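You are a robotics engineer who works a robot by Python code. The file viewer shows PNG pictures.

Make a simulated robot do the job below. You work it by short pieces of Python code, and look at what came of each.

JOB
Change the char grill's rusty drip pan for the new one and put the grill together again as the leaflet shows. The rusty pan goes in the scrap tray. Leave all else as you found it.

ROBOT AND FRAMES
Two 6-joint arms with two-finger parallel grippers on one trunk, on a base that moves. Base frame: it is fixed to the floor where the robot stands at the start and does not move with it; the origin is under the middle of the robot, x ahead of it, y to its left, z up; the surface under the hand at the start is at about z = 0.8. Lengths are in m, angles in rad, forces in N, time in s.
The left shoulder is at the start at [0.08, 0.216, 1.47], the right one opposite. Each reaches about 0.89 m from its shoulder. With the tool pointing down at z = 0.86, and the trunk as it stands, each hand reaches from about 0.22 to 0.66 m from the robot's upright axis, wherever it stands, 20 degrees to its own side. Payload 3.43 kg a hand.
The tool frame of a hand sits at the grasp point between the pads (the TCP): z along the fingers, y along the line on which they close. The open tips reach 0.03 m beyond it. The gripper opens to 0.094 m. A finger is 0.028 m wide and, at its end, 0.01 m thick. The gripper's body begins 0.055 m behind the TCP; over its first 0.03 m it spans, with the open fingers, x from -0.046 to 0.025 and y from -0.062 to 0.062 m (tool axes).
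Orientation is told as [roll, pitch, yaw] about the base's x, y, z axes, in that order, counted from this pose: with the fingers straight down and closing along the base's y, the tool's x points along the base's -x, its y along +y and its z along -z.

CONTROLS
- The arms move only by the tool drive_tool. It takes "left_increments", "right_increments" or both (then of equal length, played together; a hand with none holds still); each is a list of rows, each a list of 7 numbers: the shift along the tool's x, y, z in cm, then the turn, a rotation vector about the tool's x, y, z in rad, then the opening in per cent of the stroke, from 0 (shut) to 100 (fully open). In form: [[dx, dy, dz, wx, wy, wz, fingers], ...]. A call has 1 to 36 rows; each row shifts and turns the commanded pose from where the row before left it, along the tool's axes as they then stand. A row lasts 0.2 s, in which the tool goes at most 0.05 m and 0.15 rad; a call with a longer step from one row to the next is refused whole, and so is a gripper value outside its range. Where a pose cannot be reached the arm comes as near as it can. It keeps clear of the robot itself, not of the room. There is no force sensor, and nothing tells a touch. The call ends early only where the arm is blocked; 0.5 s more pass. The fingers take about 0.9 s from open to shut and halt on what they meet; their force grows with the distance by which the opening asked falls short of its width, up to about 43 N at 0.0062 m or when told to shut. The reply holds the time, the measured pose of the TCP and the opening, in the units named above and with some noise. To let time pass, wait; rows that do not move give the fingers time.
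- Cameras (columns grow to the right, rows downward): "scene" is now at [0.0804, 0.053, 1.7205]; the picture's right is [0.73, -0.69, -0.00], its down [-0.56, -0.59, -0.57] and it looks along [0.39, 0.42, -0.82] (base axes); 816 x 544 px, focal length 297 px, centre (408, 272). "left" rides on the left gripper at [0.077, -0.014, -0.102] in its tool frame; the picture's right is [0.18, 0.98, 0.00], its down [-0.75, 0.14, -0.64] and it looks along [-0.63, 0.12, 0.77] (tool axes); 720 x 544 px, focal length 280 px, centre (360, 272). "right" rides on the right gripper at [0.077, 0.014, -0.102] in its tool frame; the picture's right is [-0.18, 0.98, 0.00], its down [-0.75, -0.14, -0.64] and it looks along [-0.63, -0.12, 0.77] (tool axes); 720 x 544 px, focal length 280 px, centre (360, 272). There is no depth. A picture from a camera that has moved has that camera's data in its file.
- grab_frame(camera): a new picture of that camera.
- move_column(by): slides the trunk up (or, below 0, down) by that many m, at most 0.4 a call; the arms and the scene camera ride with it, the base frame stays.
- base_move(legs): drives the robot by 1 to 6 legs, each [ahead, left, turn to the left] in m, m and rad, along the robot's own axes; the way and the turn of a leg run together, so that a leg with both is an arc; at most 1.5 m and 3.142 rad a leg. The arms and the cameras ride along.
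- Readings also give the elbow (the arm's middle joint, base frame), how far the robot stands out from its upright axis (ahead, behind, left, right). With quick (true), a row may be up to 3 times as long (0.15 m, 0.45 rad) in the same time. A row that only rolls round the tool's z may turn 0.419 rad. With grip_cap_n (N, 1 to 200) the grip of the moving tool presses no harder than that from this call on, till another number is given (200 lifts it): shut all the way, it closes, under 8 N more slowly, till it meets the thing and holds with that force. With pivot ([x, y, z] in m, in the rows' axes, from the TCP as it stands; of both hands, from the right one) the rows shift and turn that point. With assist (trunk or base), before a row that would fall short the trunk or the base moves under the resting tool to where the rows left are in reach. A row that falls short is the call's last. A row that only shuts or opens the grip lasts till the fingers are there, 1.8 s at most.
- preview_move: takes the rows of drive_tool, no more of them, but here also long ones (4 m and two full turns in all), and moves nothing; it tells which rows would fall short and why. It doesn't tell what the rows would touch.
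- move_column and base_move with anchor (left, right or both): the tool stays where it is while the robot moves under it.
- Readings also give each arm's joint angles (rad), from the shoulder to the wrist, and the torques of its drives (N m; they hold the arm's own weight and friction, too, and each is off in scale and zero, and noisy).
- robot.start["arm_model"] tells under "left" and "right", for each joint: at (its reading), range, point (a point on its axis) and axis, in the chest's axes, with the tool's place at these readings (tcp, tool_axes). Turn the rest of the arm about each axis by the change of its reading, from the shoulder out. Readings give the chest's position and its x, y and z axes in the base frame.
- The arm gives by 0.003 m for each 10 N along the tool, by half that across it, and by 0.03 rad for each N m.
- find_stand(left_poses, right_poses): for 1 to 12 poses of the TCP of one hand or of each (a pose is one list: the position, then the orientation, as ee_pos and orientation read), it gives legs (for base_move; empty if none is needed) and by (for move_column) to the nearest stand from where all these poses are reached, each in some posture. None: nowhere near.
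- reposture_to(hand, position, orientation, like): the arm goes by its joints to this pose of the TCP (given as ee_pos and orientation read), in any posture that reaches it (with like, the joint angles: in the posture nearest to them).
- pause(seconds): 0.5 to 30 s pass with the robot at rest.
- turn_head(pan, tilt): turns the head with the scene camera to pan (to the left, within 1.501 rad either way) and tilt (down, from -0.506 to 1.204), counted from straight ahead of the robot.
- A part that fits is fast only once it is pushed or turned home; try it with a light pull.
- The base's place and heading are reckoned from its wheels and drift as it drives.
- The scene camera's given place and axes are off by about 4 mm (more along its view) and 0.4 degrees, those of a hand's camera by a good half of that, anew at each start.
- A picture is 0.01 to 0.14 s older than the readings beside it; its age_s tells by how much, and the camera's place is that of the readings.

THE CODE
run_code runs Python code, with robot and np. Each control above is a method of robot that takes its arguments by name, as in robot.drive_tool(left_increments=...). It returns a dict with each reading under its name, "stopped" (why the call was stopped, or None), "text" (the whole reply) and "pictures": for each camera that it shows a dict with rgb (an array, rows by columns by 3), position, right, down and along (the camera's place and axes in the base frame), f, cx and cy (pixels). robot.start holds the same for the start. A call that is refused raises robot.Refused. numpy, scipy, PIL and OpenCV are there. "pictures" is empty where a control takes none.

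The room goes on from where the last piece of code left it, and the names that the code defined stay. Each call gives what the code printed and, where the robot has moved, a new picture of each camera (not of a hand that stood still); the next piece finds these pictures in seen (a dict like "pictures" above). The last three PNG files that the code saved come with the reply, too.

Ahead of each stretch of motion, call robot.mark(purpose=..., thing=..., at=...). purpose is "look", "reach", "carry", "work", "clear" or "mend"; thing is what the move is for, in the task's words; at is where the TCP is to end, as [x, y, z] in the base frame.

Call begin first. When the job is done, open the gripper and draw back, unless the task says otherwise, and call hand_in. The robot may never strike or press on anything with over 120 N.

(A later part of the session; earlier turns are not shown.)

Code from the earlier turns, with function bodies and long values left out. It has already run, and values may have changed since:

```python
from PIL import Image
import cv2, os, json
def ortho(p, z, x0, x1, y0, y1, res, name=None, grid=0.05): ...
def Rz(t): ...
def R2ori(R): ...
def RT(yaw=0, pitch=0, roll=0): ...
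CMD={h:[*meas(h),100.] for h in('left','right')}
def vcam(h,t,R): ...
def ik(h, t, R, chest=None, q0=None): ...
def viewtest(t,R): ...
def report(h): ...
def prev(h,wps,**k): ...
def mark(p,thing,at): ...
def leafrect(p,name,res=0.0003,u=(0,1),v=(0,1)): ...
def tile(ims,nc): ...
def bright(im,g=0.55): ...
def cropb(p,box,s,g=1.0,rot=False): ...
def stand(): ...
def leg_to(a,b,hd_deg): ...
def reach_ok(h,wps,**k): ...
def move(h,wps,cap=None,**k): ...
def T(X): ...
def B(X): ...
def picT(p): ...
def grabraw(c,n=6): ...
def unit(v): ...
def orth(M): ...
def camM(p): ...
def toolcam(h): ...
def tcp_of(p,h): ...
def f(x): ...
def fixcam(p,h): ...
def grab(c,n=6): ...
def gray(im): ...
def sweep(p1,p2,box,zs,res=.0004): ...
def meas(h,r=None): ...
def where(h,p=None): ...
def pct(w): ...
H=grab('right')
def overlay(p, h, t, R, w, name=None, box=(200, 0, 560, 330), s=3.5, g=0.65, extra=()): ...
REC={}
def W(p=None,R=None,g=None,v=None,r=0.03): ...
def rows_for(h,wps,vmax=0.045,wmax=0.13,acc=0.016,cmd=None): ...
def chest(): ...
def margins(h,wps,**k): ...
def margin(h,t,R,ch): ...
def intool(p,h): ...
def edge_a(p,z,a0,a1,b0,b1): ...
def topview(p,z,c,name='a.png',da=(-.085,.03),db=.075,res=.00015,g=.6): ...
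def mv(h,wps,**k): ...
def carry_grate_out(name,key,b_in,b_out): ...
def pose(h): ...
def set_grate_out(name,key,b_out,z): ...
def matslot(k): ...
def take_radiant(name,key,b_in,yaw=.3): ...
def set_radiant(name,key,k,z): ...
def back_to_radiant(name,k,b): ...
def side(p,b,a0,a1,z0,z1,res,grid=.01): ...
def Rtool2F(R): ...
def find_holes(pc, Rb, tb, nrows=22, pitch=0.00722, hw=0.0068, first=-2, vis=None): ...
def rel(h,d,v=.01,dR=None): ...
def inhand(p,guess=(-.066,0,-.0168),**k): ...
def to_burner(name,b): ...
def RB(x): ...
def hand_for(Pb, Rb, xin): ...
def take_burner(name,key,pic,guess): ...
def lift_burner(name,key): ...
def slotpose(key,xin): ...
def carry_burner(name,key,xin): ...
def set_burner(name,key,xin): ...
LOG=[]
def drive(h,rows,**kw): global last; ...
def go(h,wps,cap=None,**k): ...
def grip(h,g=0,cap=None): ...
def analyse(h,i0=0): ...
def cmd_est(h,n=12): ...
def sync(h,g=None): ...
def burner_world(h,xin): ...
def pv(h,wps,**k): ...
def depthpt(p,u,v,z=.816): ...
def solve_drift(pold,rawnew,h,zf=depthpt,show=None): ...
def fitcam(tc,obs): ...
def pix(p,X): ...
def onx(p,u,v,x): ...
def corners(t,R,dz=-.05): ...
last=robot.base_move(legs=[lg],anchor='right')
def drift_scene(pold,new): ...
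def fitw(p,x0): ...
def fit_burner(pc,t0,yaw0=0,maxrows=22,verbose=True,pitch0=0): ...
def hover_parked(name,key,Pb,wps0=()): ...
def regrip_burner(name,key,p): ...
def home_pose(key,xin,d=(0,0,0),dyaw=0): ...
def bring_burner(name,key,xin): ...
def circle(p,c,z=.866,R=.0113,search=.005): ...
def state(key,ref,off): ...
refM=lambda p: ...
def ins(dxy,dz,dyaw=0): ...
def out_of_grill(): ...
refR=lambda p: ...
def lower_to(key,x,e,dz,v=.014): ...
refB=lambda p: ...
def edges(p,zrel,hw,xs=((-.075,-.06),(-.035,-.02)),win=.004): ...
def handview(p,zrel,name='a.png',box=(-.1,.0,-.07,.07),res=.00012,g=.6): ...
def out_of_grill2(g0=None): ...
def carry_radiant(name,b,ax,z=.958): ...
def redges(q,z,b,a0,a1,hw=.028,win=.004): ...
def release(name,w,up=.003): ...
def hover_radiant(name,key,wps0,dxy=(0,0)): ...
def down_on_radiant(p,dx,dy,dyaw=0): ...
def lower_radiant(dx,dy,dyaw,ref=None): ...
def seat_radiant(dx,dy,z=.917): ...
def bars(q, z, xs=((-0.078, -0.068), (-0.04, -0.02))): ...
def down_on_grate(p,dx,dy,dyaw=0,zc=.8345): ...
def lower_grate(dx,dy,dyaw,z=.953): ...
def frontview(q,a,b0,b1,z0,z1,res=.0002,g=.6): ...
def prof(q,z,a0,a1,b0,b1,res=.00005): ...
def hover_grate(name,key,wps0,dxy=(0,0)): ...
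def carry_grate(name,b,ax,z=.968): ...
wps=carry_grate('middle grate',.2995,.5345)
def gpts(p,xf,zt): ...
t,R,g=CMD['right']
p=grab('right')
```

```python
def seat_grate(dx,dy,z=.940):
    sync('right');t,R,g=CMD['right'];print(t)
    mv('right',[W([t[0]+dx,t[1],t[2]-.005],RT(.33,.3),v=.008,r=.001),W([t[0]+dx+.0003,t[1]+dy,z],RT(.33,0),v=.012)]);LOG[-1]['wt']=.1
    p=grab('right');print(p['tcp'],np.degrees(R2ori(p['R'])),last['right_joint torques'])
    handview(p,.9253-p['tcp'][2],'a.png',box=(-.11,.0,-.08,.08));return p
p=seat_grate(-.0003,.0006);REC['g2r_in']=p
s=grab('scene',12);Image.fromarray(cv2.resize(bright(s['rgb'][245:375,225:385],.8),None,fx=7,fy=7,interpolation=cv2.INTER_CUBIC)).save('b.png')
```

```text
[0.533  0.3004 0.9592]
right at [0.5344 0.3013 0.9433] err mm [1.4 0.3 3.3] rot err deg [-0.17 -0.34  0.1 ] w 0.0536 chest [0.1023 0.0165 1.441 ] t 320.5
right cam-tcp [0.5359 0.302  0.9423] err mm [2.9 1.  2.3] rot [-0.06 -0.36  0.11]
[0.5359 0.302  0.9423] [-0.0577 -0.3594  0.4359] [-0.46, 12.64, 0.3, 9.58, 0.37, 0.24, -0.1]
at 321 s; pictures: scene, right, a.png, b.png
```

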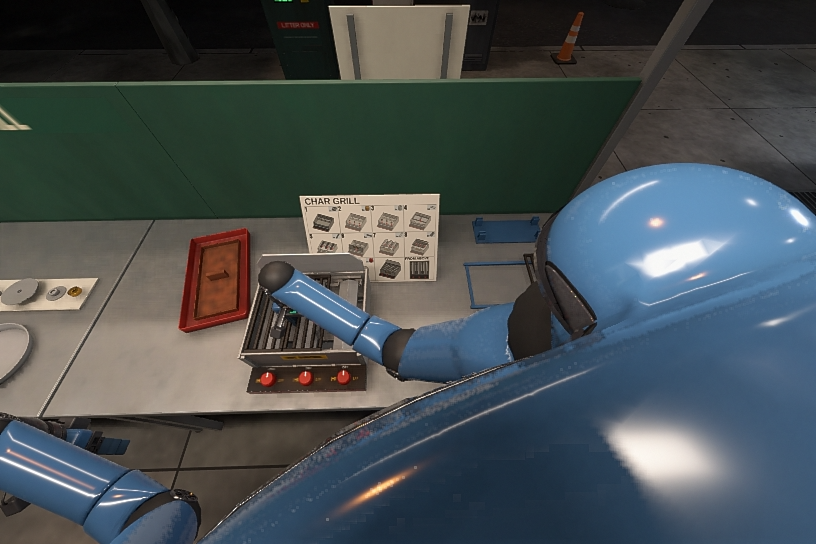

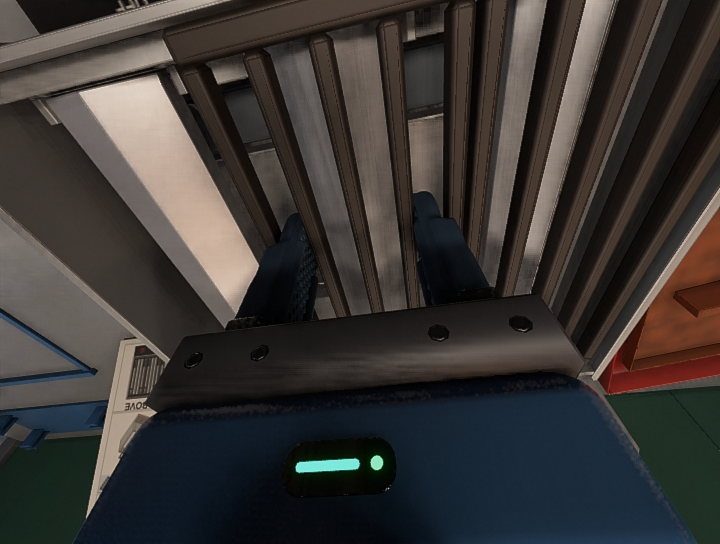

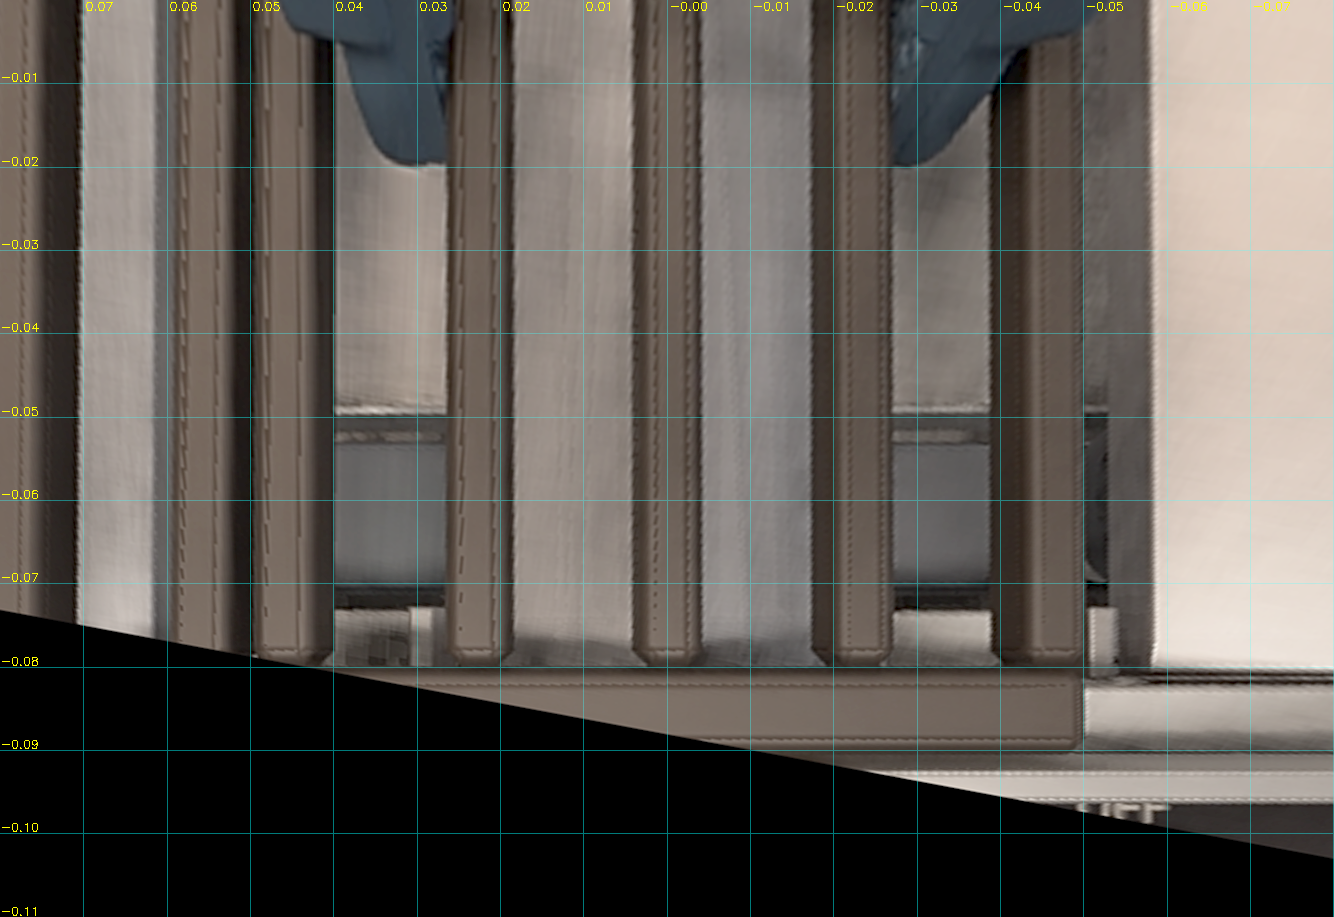

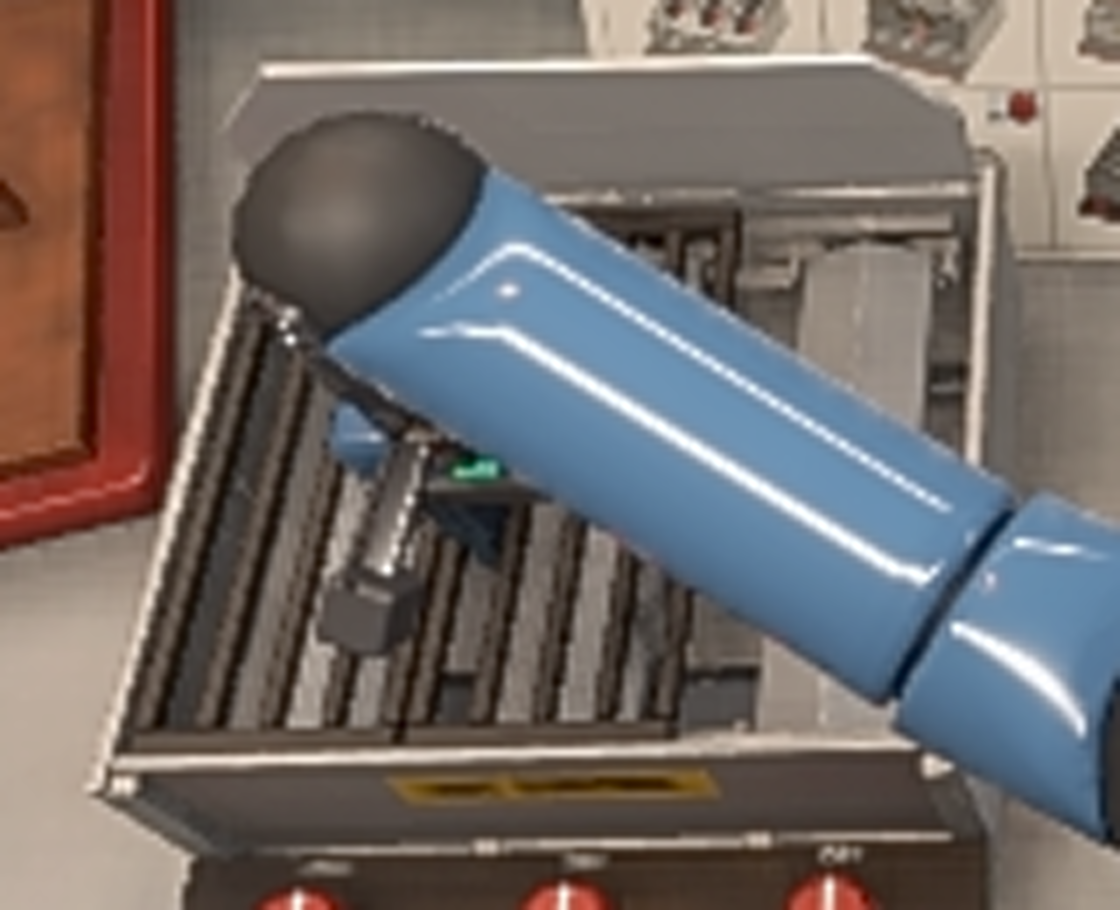

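```python
p=release('middle grate',.0585,up=.002);REC['g2_home']=p
print(p['tcp']);bars(p,.9253-p['tcp'][2]);handview(p,.9253-p['tcp'][2],'b.png',box=(-.11,.0,-.08,.08))
sync('right');t=CMD['right'][0]
p=hover_grate('right grate','g1',[W([t[0],t[1],.964],v=.05,r=.002),W([t[0],t[1],.986],RT(0,1,2),v=.08,r=.018),W([.556,.09,.984],RT(0,4,5),r=.04)],dxy=(.0015,-.0003))
print(p['tcp'],np.degrees(R2ori(p['R'])))
z=.818-p['tcp'][2];bars(p,z);handview(p,z,'a.png',box=(-.11,.02,-.08,.07))
```

```text
right at [0.5325 0.301  0.9421] err mm [-0.6 -0.1  0. ] rot err deg [-0.12 -0.07  0.16] w 0.0586 chest [0.1025 0.0168 1.4409] t 321.8
[0.5339 0.3003 0.9423]
edges [[0.026, 0.027], [-0.0268, -0.0268]] width [0.0528 0.0539] y at tcp 0.0005 yaw 0.73
stretch 0.043 wrist [0.19 0.16 0.13 0.11 0.09 0.08 0.07 0.07 0.07 0.08 0.08 0.08 0.08 0.09 0.11 0.13 0.16 0.2  0.25 0.31 0.37 0.43 0.52 0.57]
right at [ 0.6834 -0.4565  0.8587] err mm [ 0.9  0.6 -1.3] rot err deg [ 0.23 -0.34  0.14] w 0.0586 chest [0.1024 0.0165 1.4409] t 327.8
right cam-tcp [ 0.6837 -0.457   0.8581] err mm [ 1.2  0.1 -1.9] rot [ 0.18 -0.39  0.21]
[ 0.6837 -0.457   0.8581] [ 0.1796 -0.3914  0.2062]
edges [[0.0276, 0.0276], [-0.0262, -0.026]] width [0.0537 0.0535] y at tcp 0.0009 yaw 0.13
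at 328 s; pictures: scene, right, b.png, a.png
```

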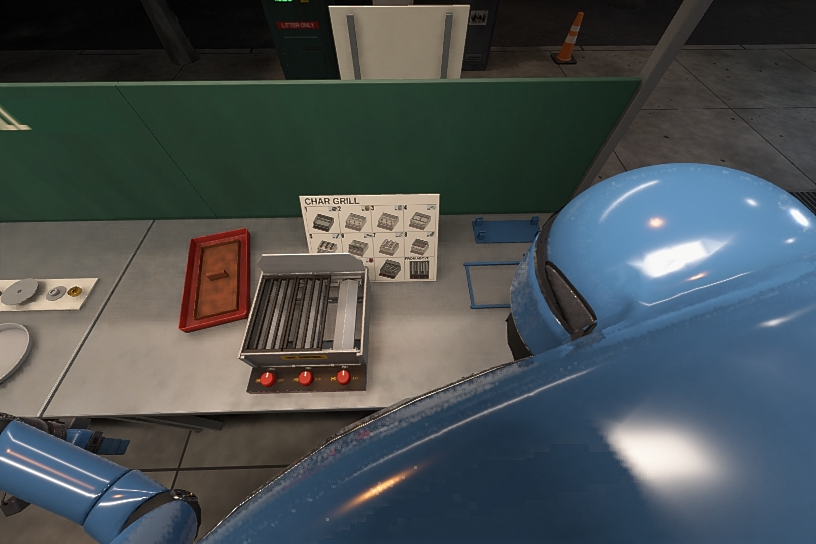

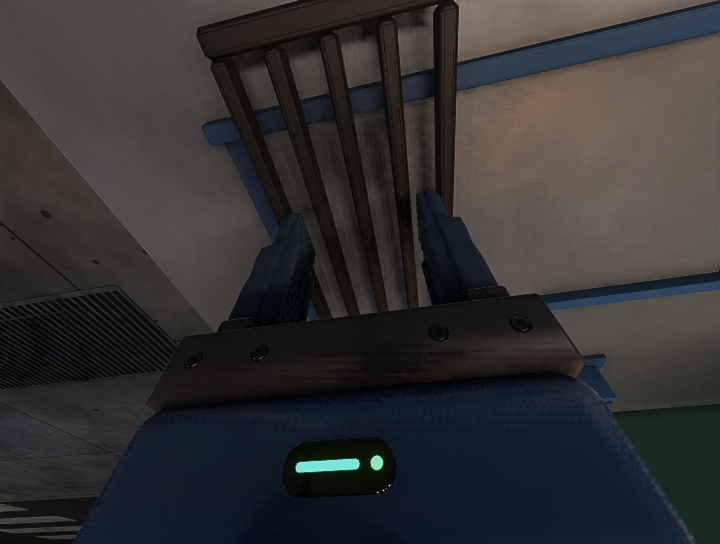

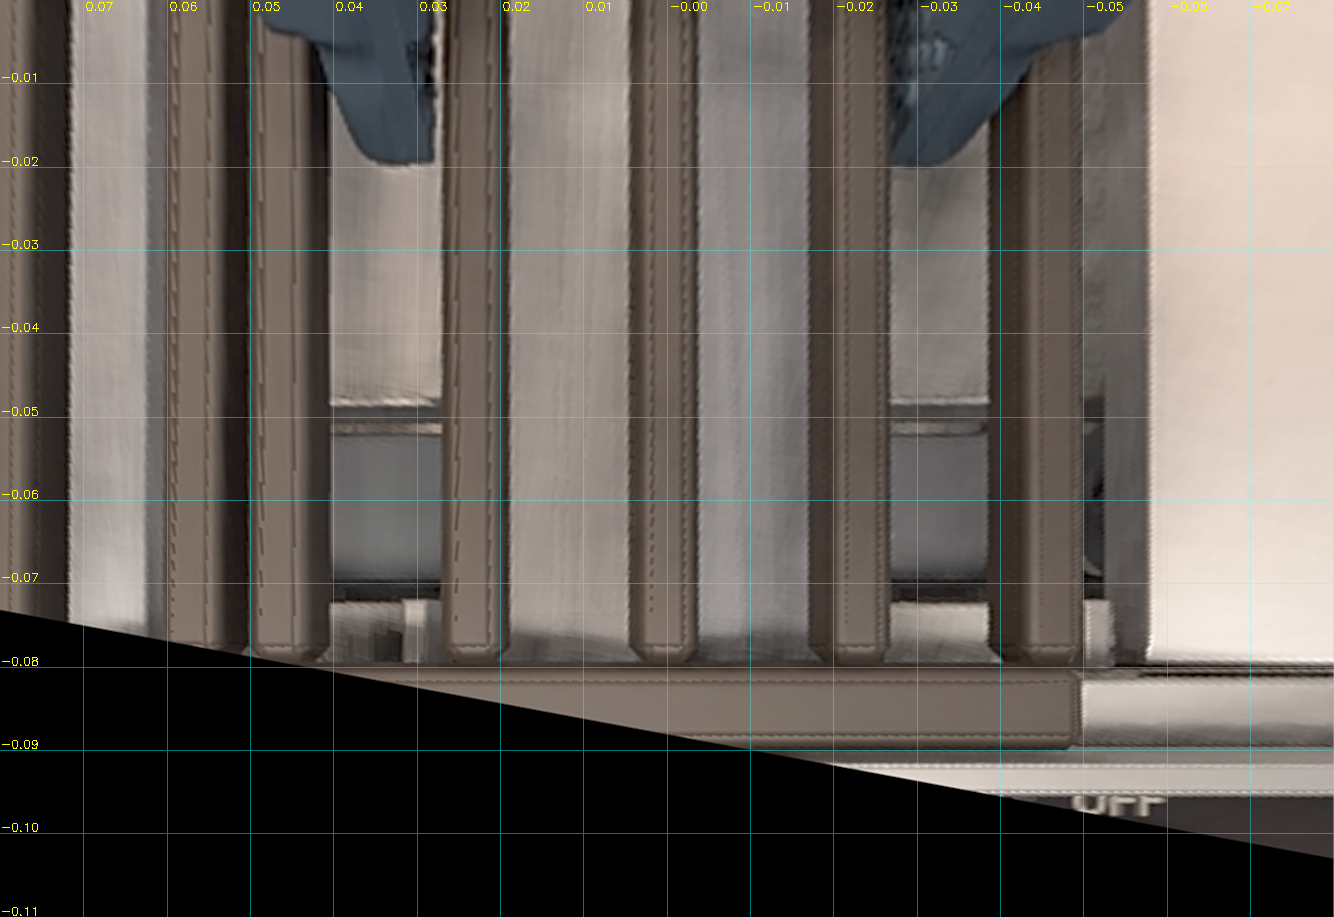

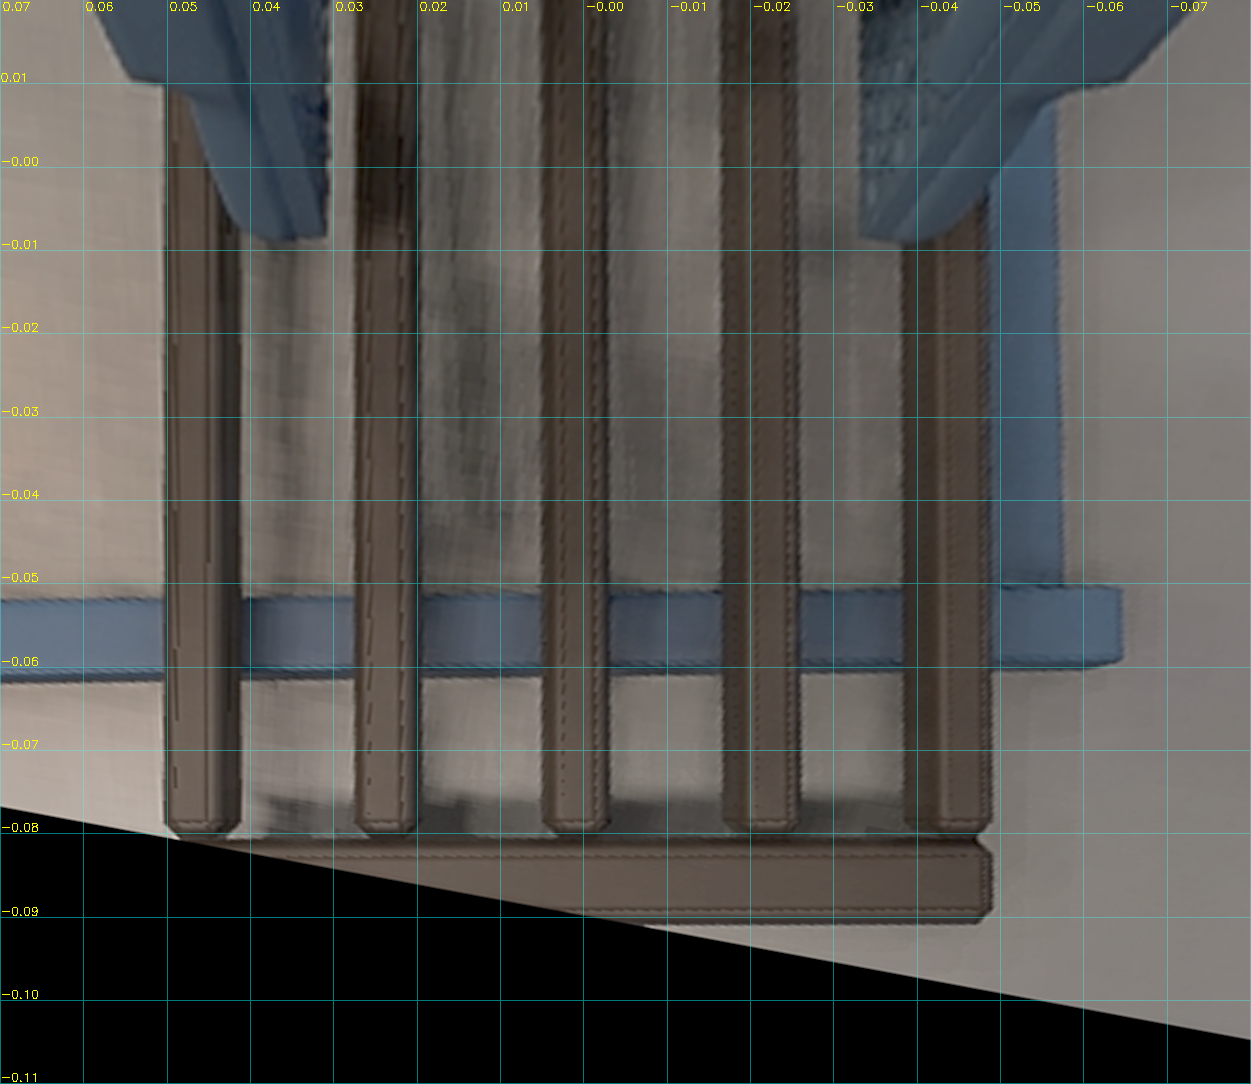

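```python
p=down_on_grate(p,-.0005,.0005,-.1);REC['g1r_grip']=p
```

```text
right at [ 0.6847 -0.458   0.8357] err mm [ 1.5 -1.6  1.2] rot err deg [ 0.23 -0.34  0.04] w 0.0586 chest [0.1026 0.0164 1.4409] t 328.7
right cam-tcp [ 0.6846 -0.4572  0.8354] err mm [ 1.4 -0.7  0.9] rot [ 0.22 -0.43  0.07]
edges [[0.0278, 0.0278], [-0.026, -0.0258]] width [0.0539 0.0537] y at tcp 0.0011 yaw 0.13
[ 0.6846 -0.4572  0.8354] [-0.19, 14.4, 0.4, 7.99, 0.11, 0.11, -0.04]
right at [ 0.6841 -0.4567  0.835 ] err mm [ 0.9 -0.2  0.5] rot err deg [0.23 0.06 0.21] w 0.0533 chest [0.1026 0.0164 1.4408] t 330.6
edges [[0.0264, 0.0264], [-0.0274, -0.0274]] width [0.0538 0.0538] y at tcp -0.0004 yaw 0.13
[ 0.6843 -0.4567  0.8345] [0.1979 0.0609 0.287 ]
at 331 s; pictures: scene, right, a.png
```

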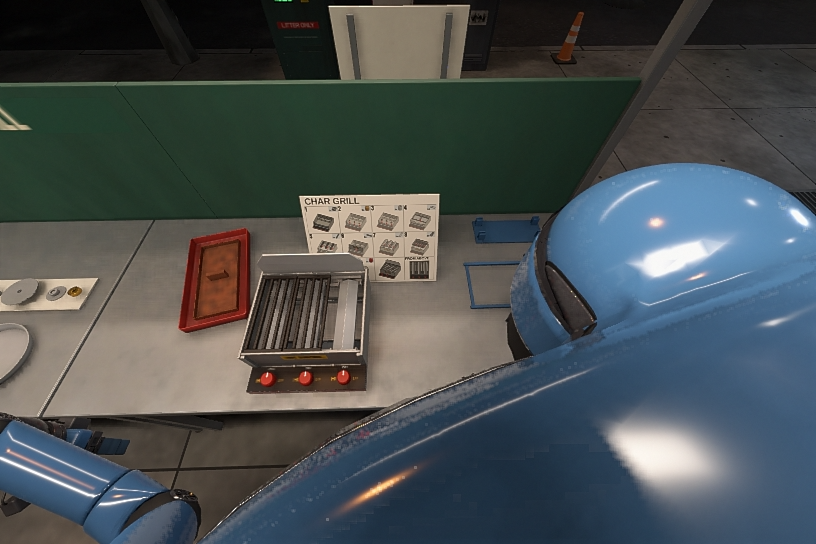

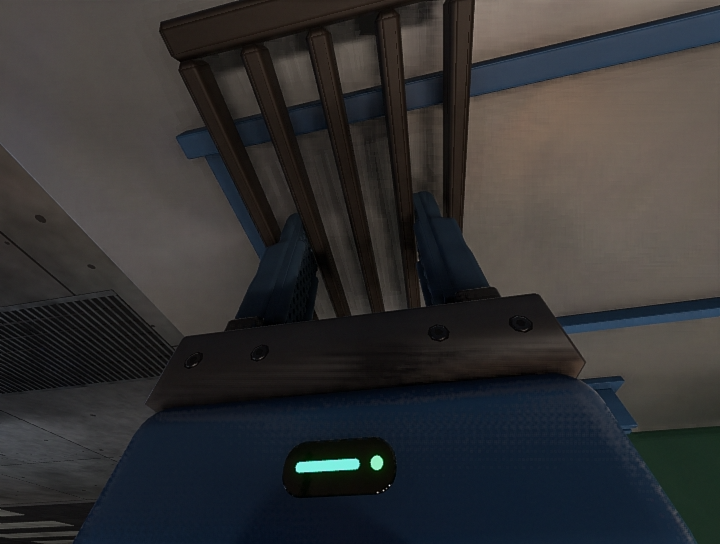

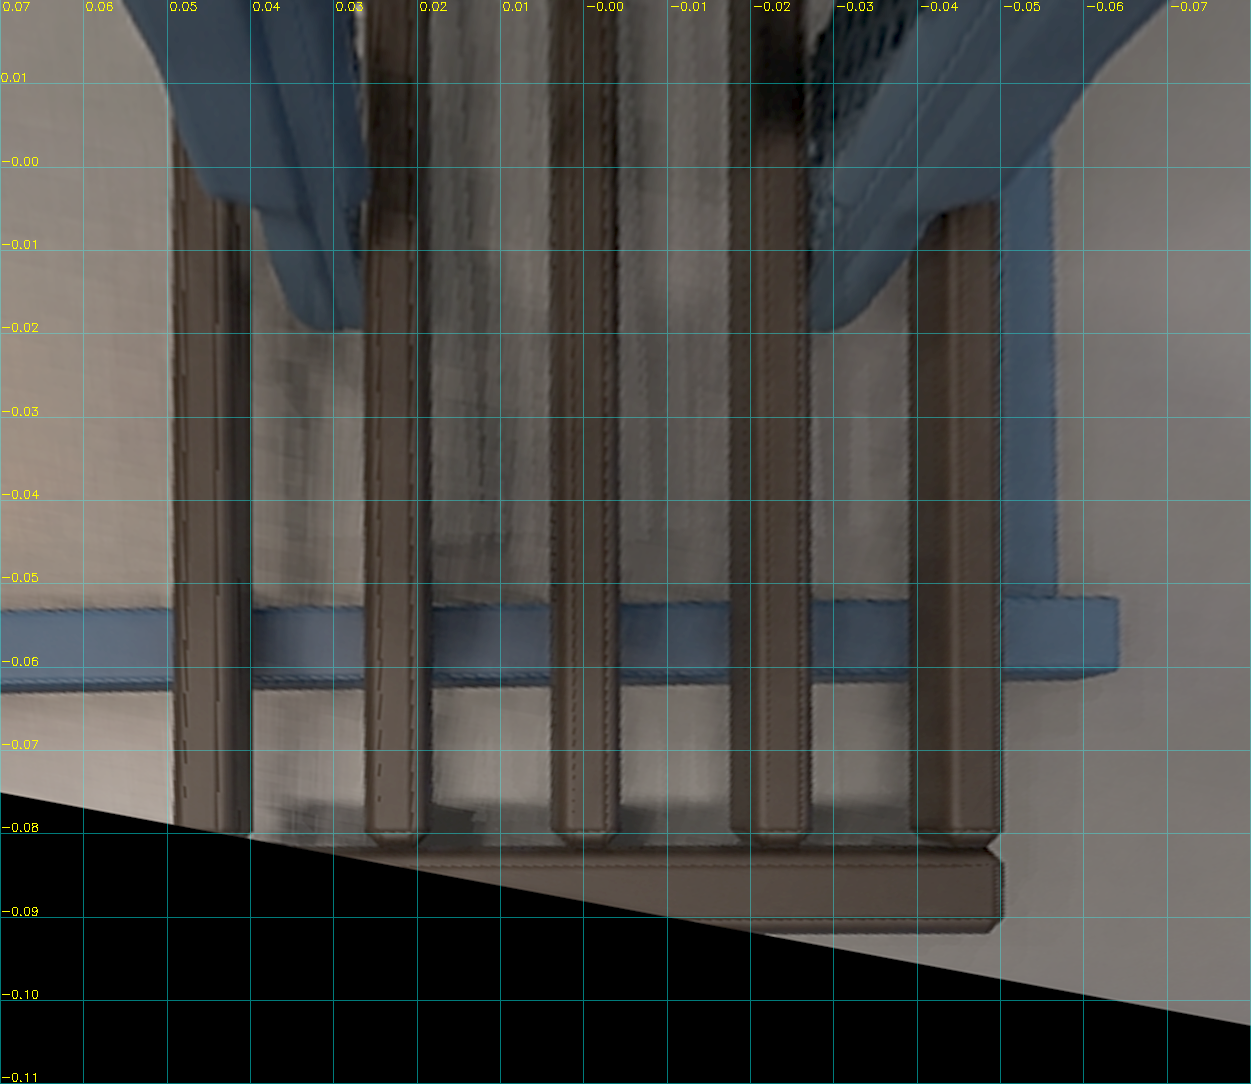

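```python
wps=carry_grate('right grate',.1995,.5357);margins('right',wps);mv('right',wps)
p=grab('right');print(p['tcp'],np.degrees(R2ori(p['R'])),last['right_joint torques']);REC['g1r_pre']=p
gpts(p,-.092,-.0168)
topview(p,.931,p['tcp'],'a.png',da=(-.115,.06),db=.085)
topview(p,.924,p['tcp']+[0,.05,0],'b.png',da=(-.09,.06),db=.08)
```

```text
stretch 0.036 wrist [0.62 0.52 0.44 0.39 0.32 0.26 0.21 0.17 0.13 0.1  0.08 0.06 0.05 0.05 0.05 0.05 0.06 0.07 0.08 0.08 0.08 0.08]
right at [0.5353 0.1991 0.9664] err mm [-0.4 -0.4 -1.6] rot err deg [-0.17  0.01 -0.21] w 0.0533 chest [0.1046 0.0159 1.4402] t 335.6
right cam-tcp [0.5369 0.1984 0.9657] err mm [ 1.2 -1.1 -2.3] rot [-0.12  0.09 -0.17]
[0.5369 0.1984 0.9657] [-0.1177 -2.2055  0.1855] [-0.1, 12.81, 0.58, 11.95, -0.17, 0.52, 0.03]
front bottom R [0.4462 0.1484 0.9344] front bottom L [0.4459 0.2475 0.9342] far bottom L [0.6827 0.2482 0.9434]
at 336 s; pictures: scene, right, a.png, b.png
```

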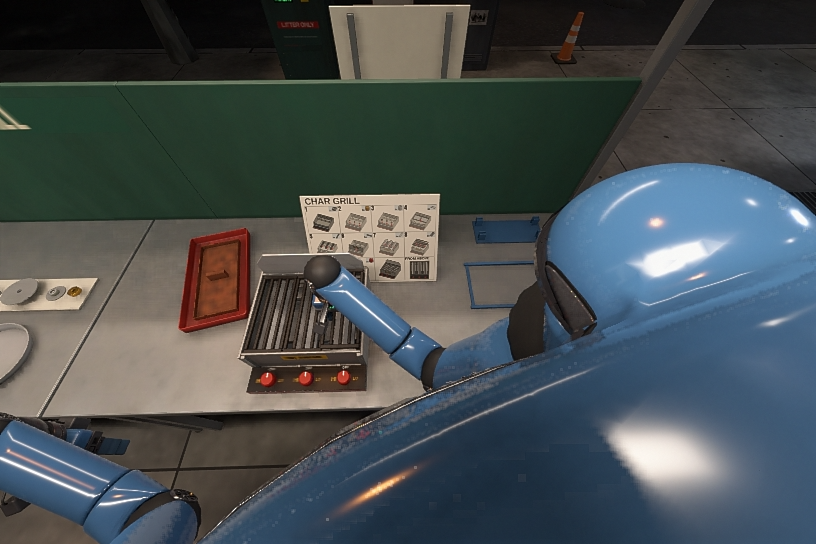

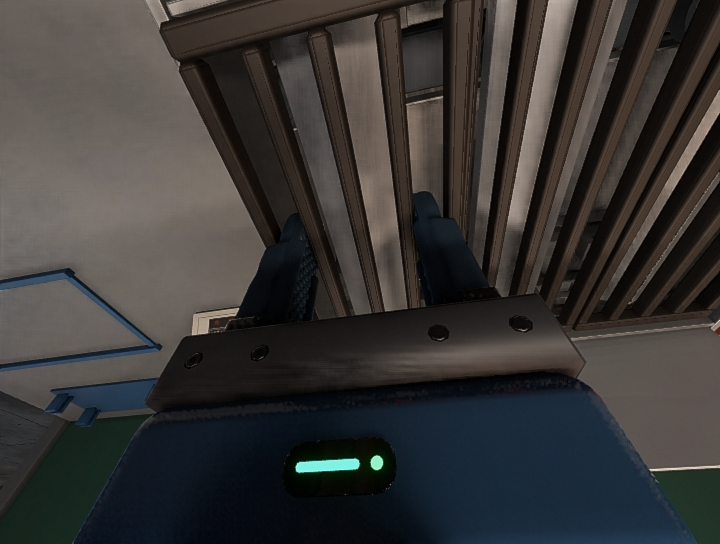

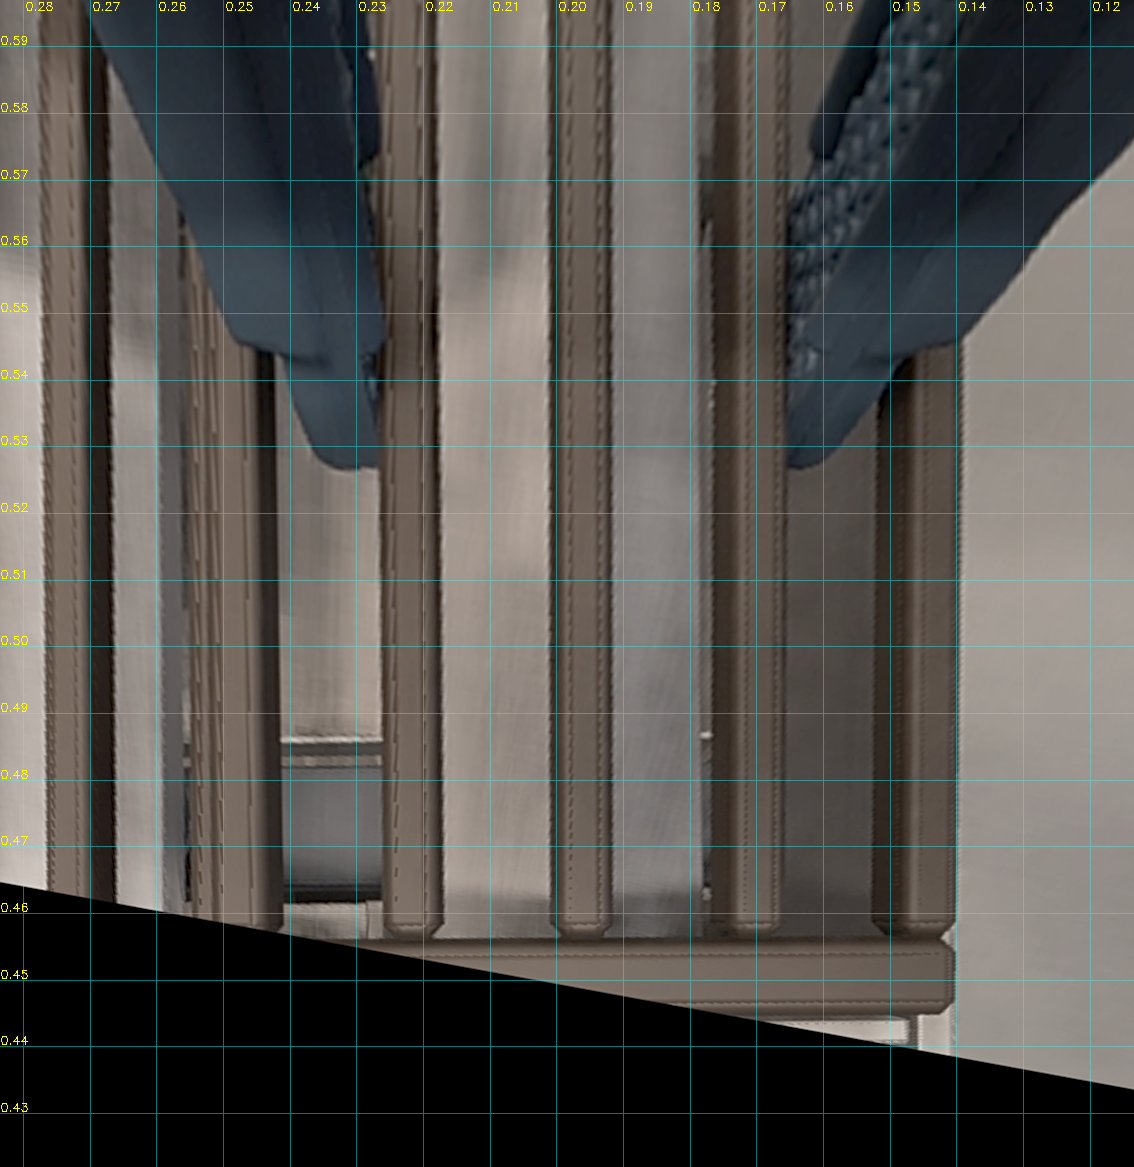

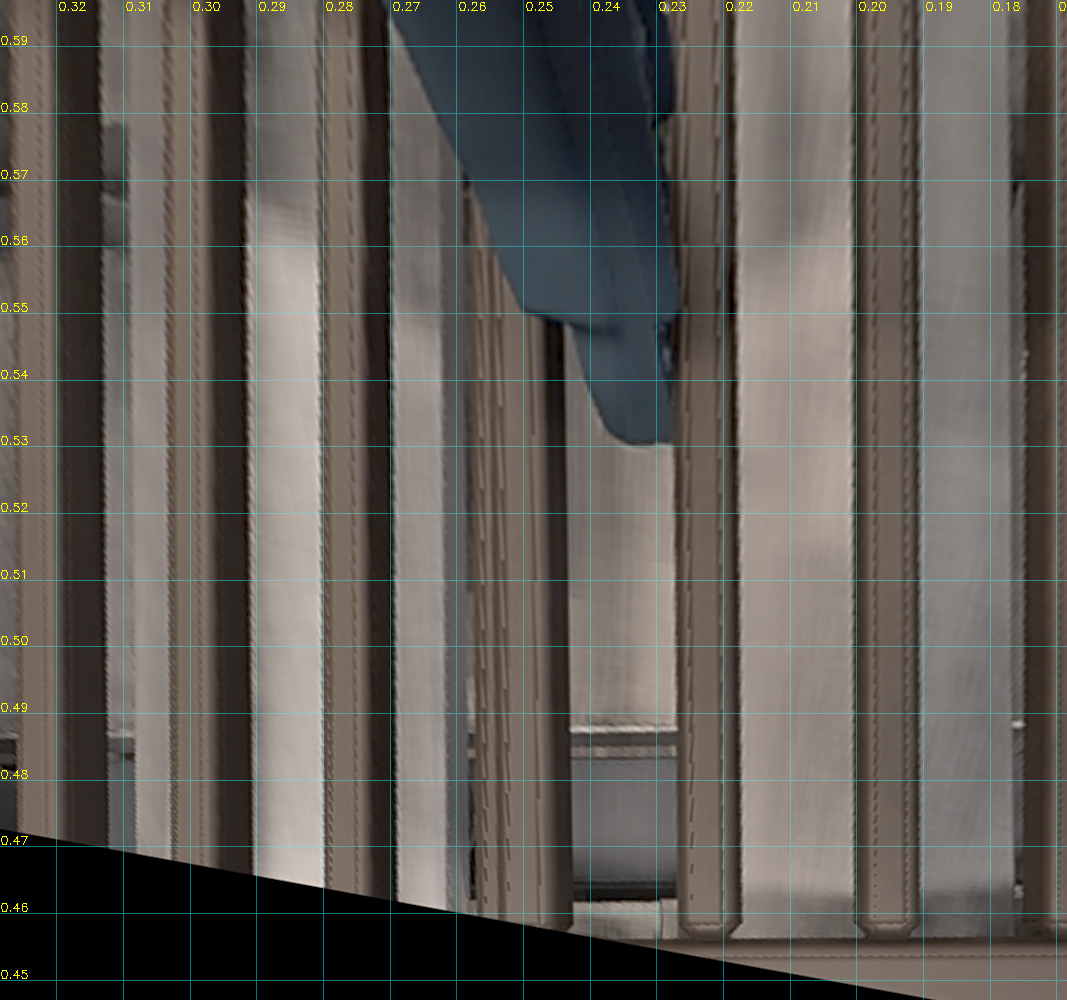

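```python
sync('right');t,R,g=CMD['right'];print(t)
mv('right',[W([t[0]+.0002,t[1],.9595],Rz(np.radians(.08))@R,v=.01)])
p=grab('right');print(p['tcp'],np.degrees(R2ori(p['R'])),last['right_joint torques'])
gpts(p,-.092,-.0168)
topview(p,.931,p['tcp'],'a.png',da=(-.115,.0),db=.08)
```

```text
[0.5356 0.1994 0.9678]
right at [0.5356 0.1991 0.9593] err mm [-0.2 -0.4 -0.2] rot err deg [-0.04  0.02 -0.28] w 0.0533 chest [0.1046 0.0159 1.4402] t 336.3
right cam-tcp [0.5367 0.199  0.9585] err mm [ 0.9 -0.5 -1. ] rot [-0.04  0.05 -0.2 ]
[0.5367 0.199  0.9585] [-0.0618 -2.2597  0.2288] [0.22, 12.59, 0.44, 11.56, -0.08, 0.47, -0.05]
front bottom R [0.4461 0.1489 0.9272] front bottom L [0.4457 0.248  0.9271] far bottom L [0.6825 0.2489 0.9364]
at 336 s; pictures: scene, right, a.png
```

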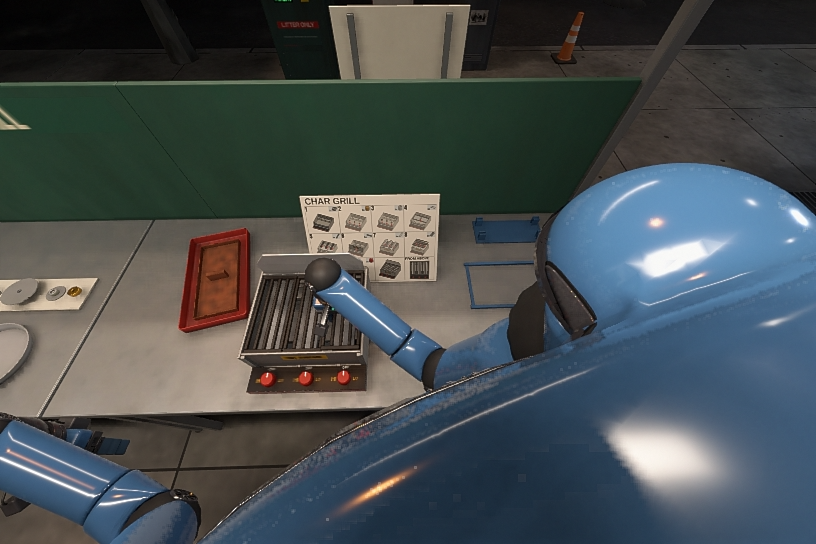

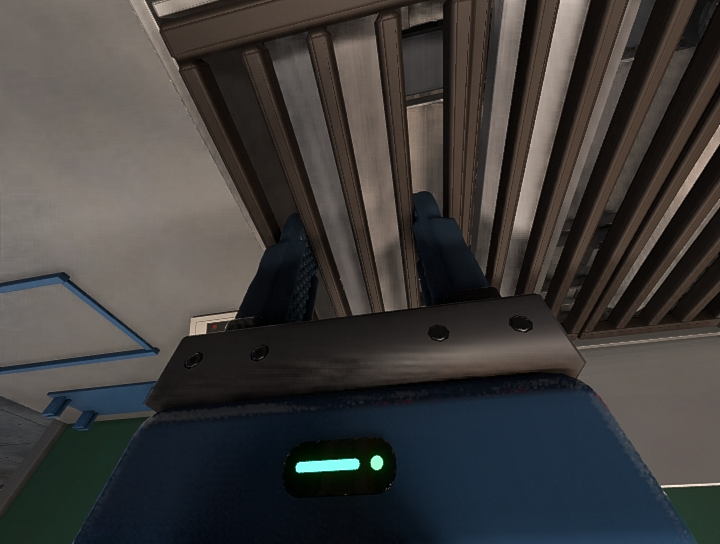

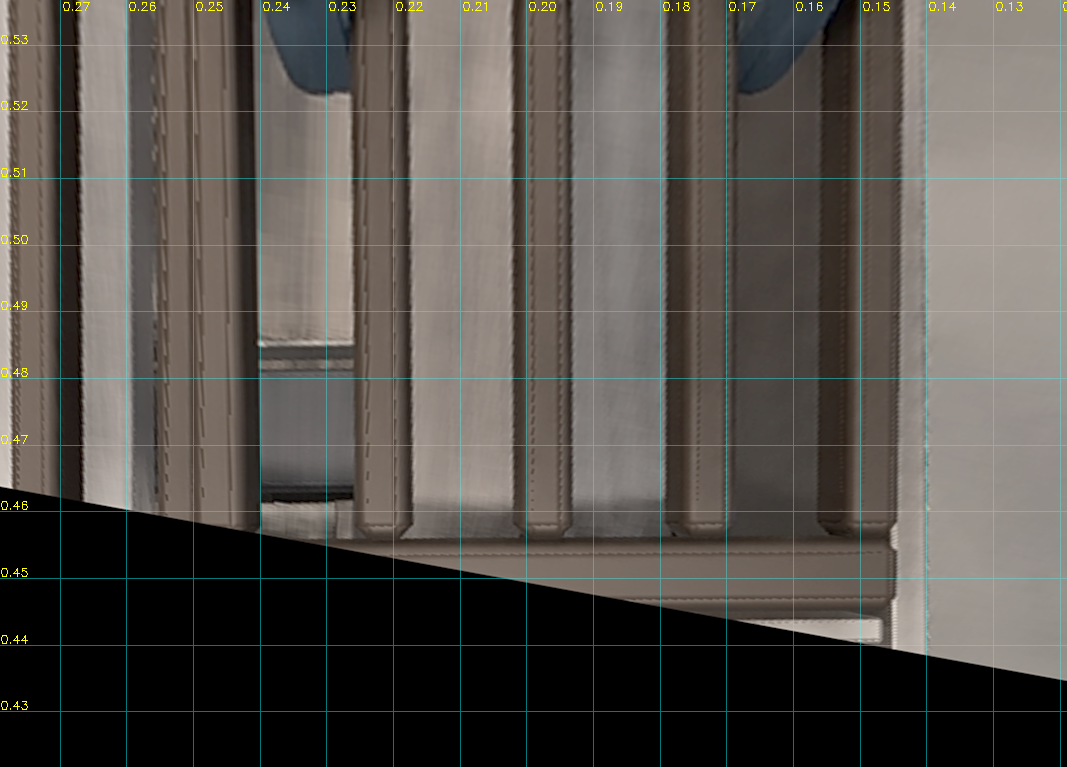

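```python
sync('right');t,R,g=CMD['right'];print(t)
mv('right',[W([t[0]-.0003,t[1]-.0009,t[2]-.004],RT(.42,.3),v=.008,r=.001),W([t[0],t[1]-.0009,.9398],RT(.42,0),v=.012)]);LOG[-1]['wt']=.1
p=grab('right');print(p['tcp'],np.degrees(R2ori(p['R'])),last['right_joint torques']);REC['g1r_in']=p
handview(p,.9253-p['tcp'][2],'a.png',box=(-.11,.0,-.08,.08))
s=grab('scene',12);Image.fromarray(cv2.resize(bright(s['rgb'][245:375,225:385],.8),None,fx=7,fy=7,interpolation=cv2.INTER_CUBIC)).save('b.png')
```

```text
[0.5357 0.1994 0.9593]
right at [0.5364 0.1973 0.944 ] err mm [ 0.6 -1.2  4.2] rot err deg [ 0.12 -0.46 -0.1 ] w 0.0533 chest [0.103  0.0162 1.4417] t 337.6
right cam-tcp [0.537  0.1981 0.9436] err mm [ 1.3 -0.4  3.8] rot [ 0.1  -0.59 -0.11]
[0.537  0.1981 0.9436] [ 0.0916 -0.5897  0.3067] [-0.38, 9.32, 0.39, 8.1, -0.33, 0.05, -0.02]
at 338 s; pictures: scene, right, a.png, b.png
```

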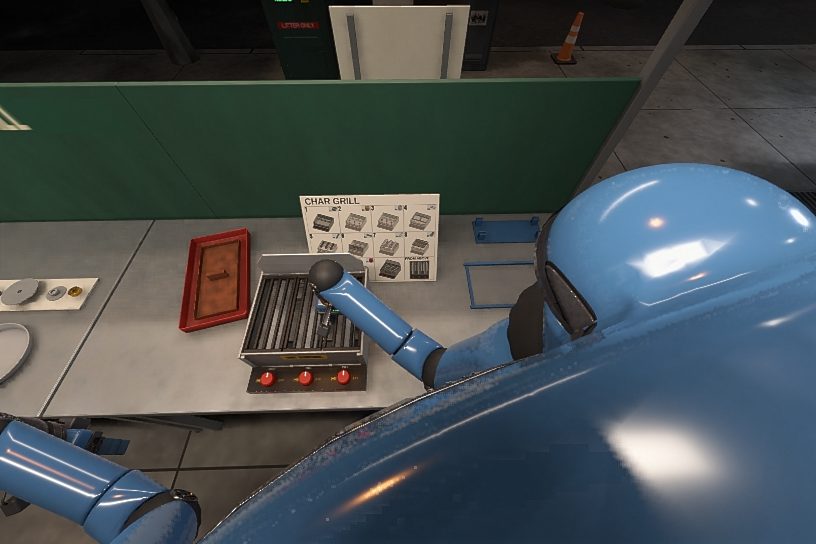

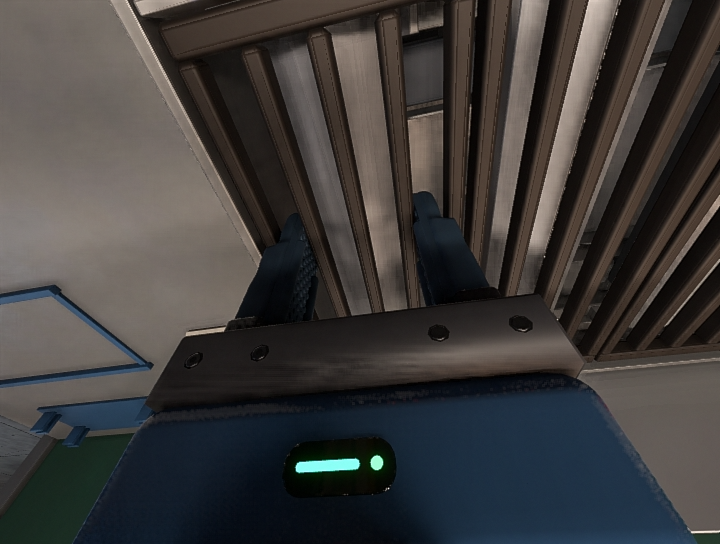

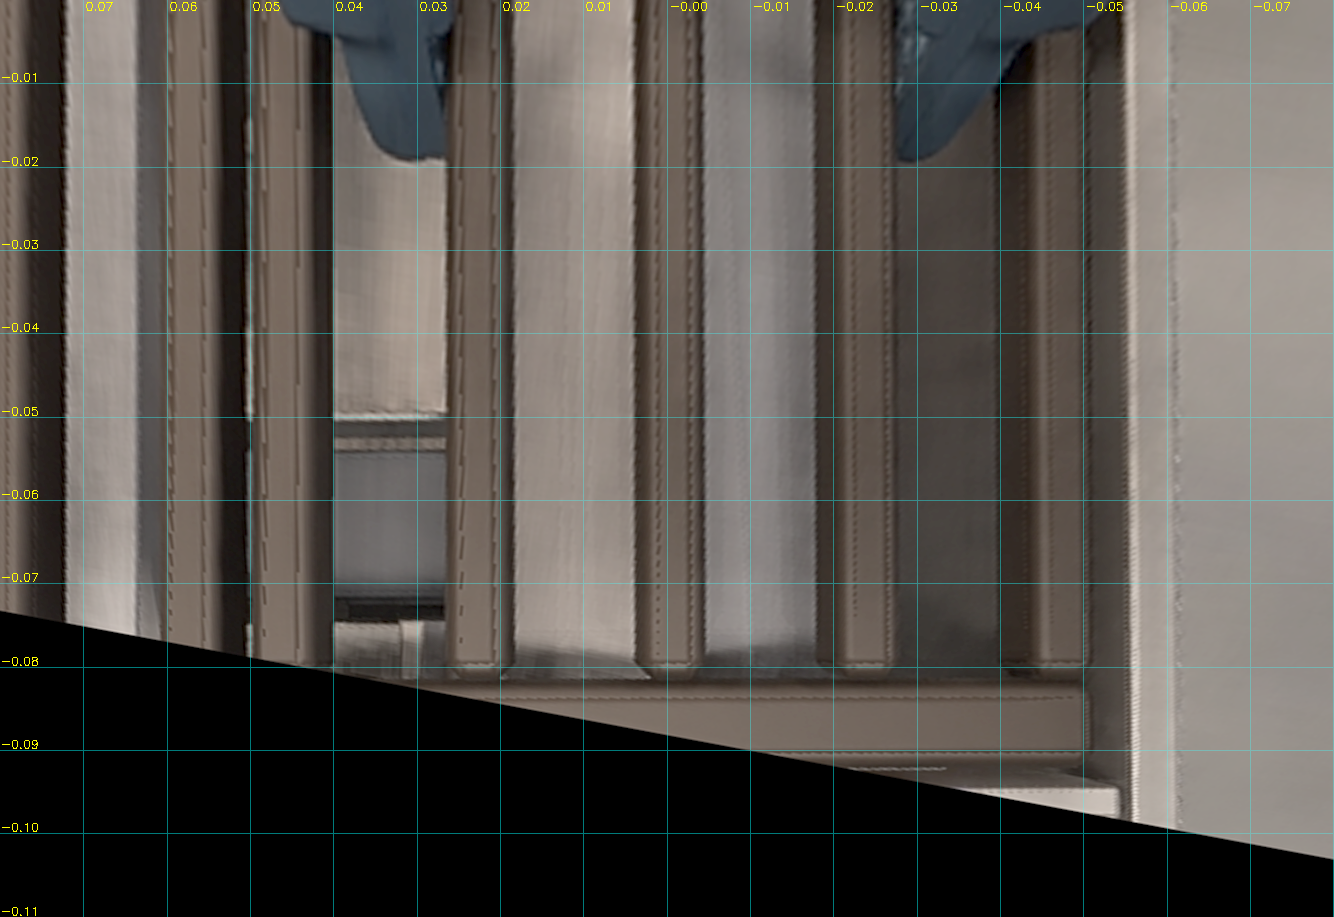

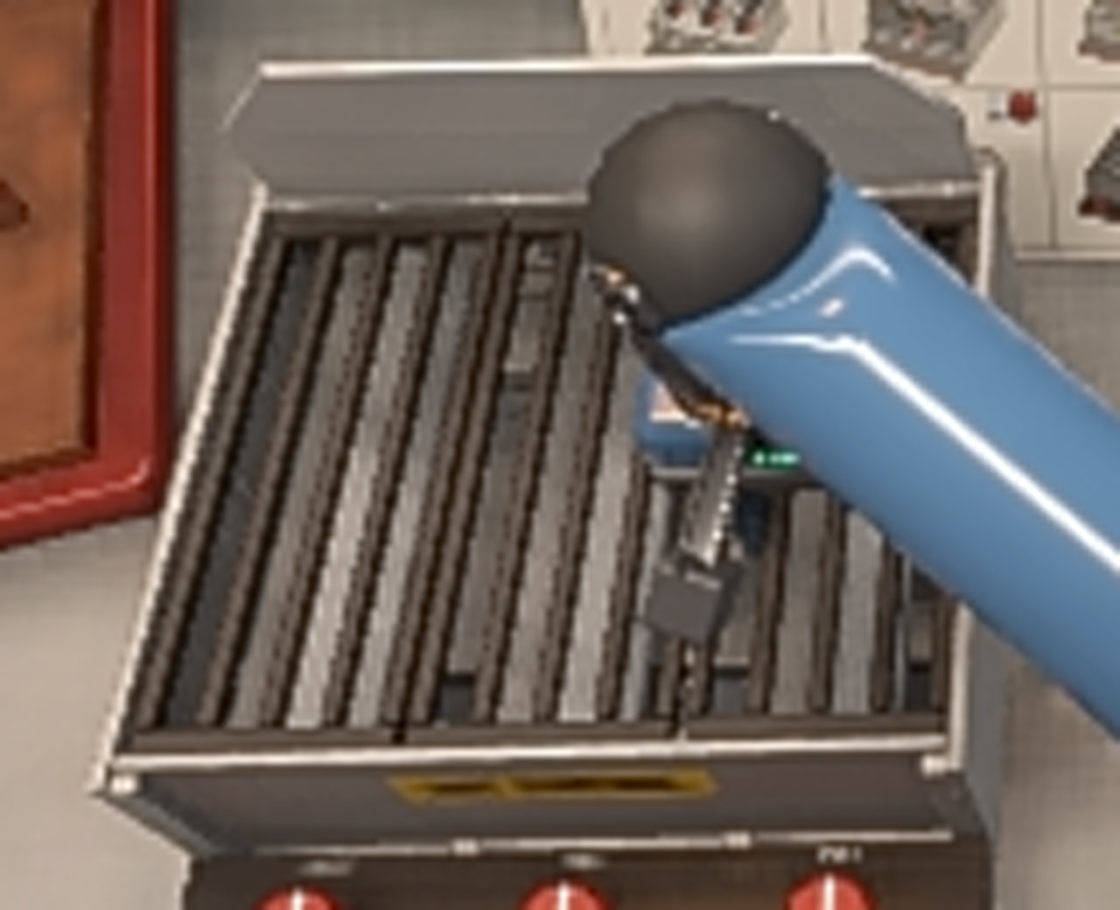

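```python
p=release('right grate',.0585,up=.003);REC['g1_home']=p
print(p['tcp']);bars(p,.9253-p['tcp'][2])
sync('right');t=CMD['right'][0]
mv('right',[W([t[0],t[1],.964],v=.05,r=.002),W([t[0],t[1],.978],RT(.4,1,2),v=.06)])
p=grab('right');REC['final_hand']=p
ims=[bright(ortho(q,.925,.43,.70,.13,.47,.0004,None,.02),.6) for q in(p,H)]
Image.fromarray(np.hstack(ims)).save('a.png')
```

```text
right at [0.5356 0.1963 0.9435] err mm [-0.2 -2.2  0.7] rot err deg [ 0.12 -0.05 -0.16] w 0.0586 chest [0.103  0.0159 1.4417] t 338.6
[0.5366 0.1969 0.9429]
edges [[0.0258, 0.027], [-0.0264, -0.0264]] width [0.0522 0.0534] y at tcp 0.0007 yaw 0.80
right at [0.5369 0.1959 0.9778] err mm [ 1.  -2.6 -0.2] rot err deg [ 0.06  0.03 -0.2 ] w 0.0586 chest [0.1033 0.016  1.4417] t 339.8
right cam-tcp [0.5366 0.1973 0.9765] err mm [ 0.8 -1.2 -1.5] rot [ 0.04 -0.02 -0.18]
at 340 s; pictures: scene, right, a.png
```

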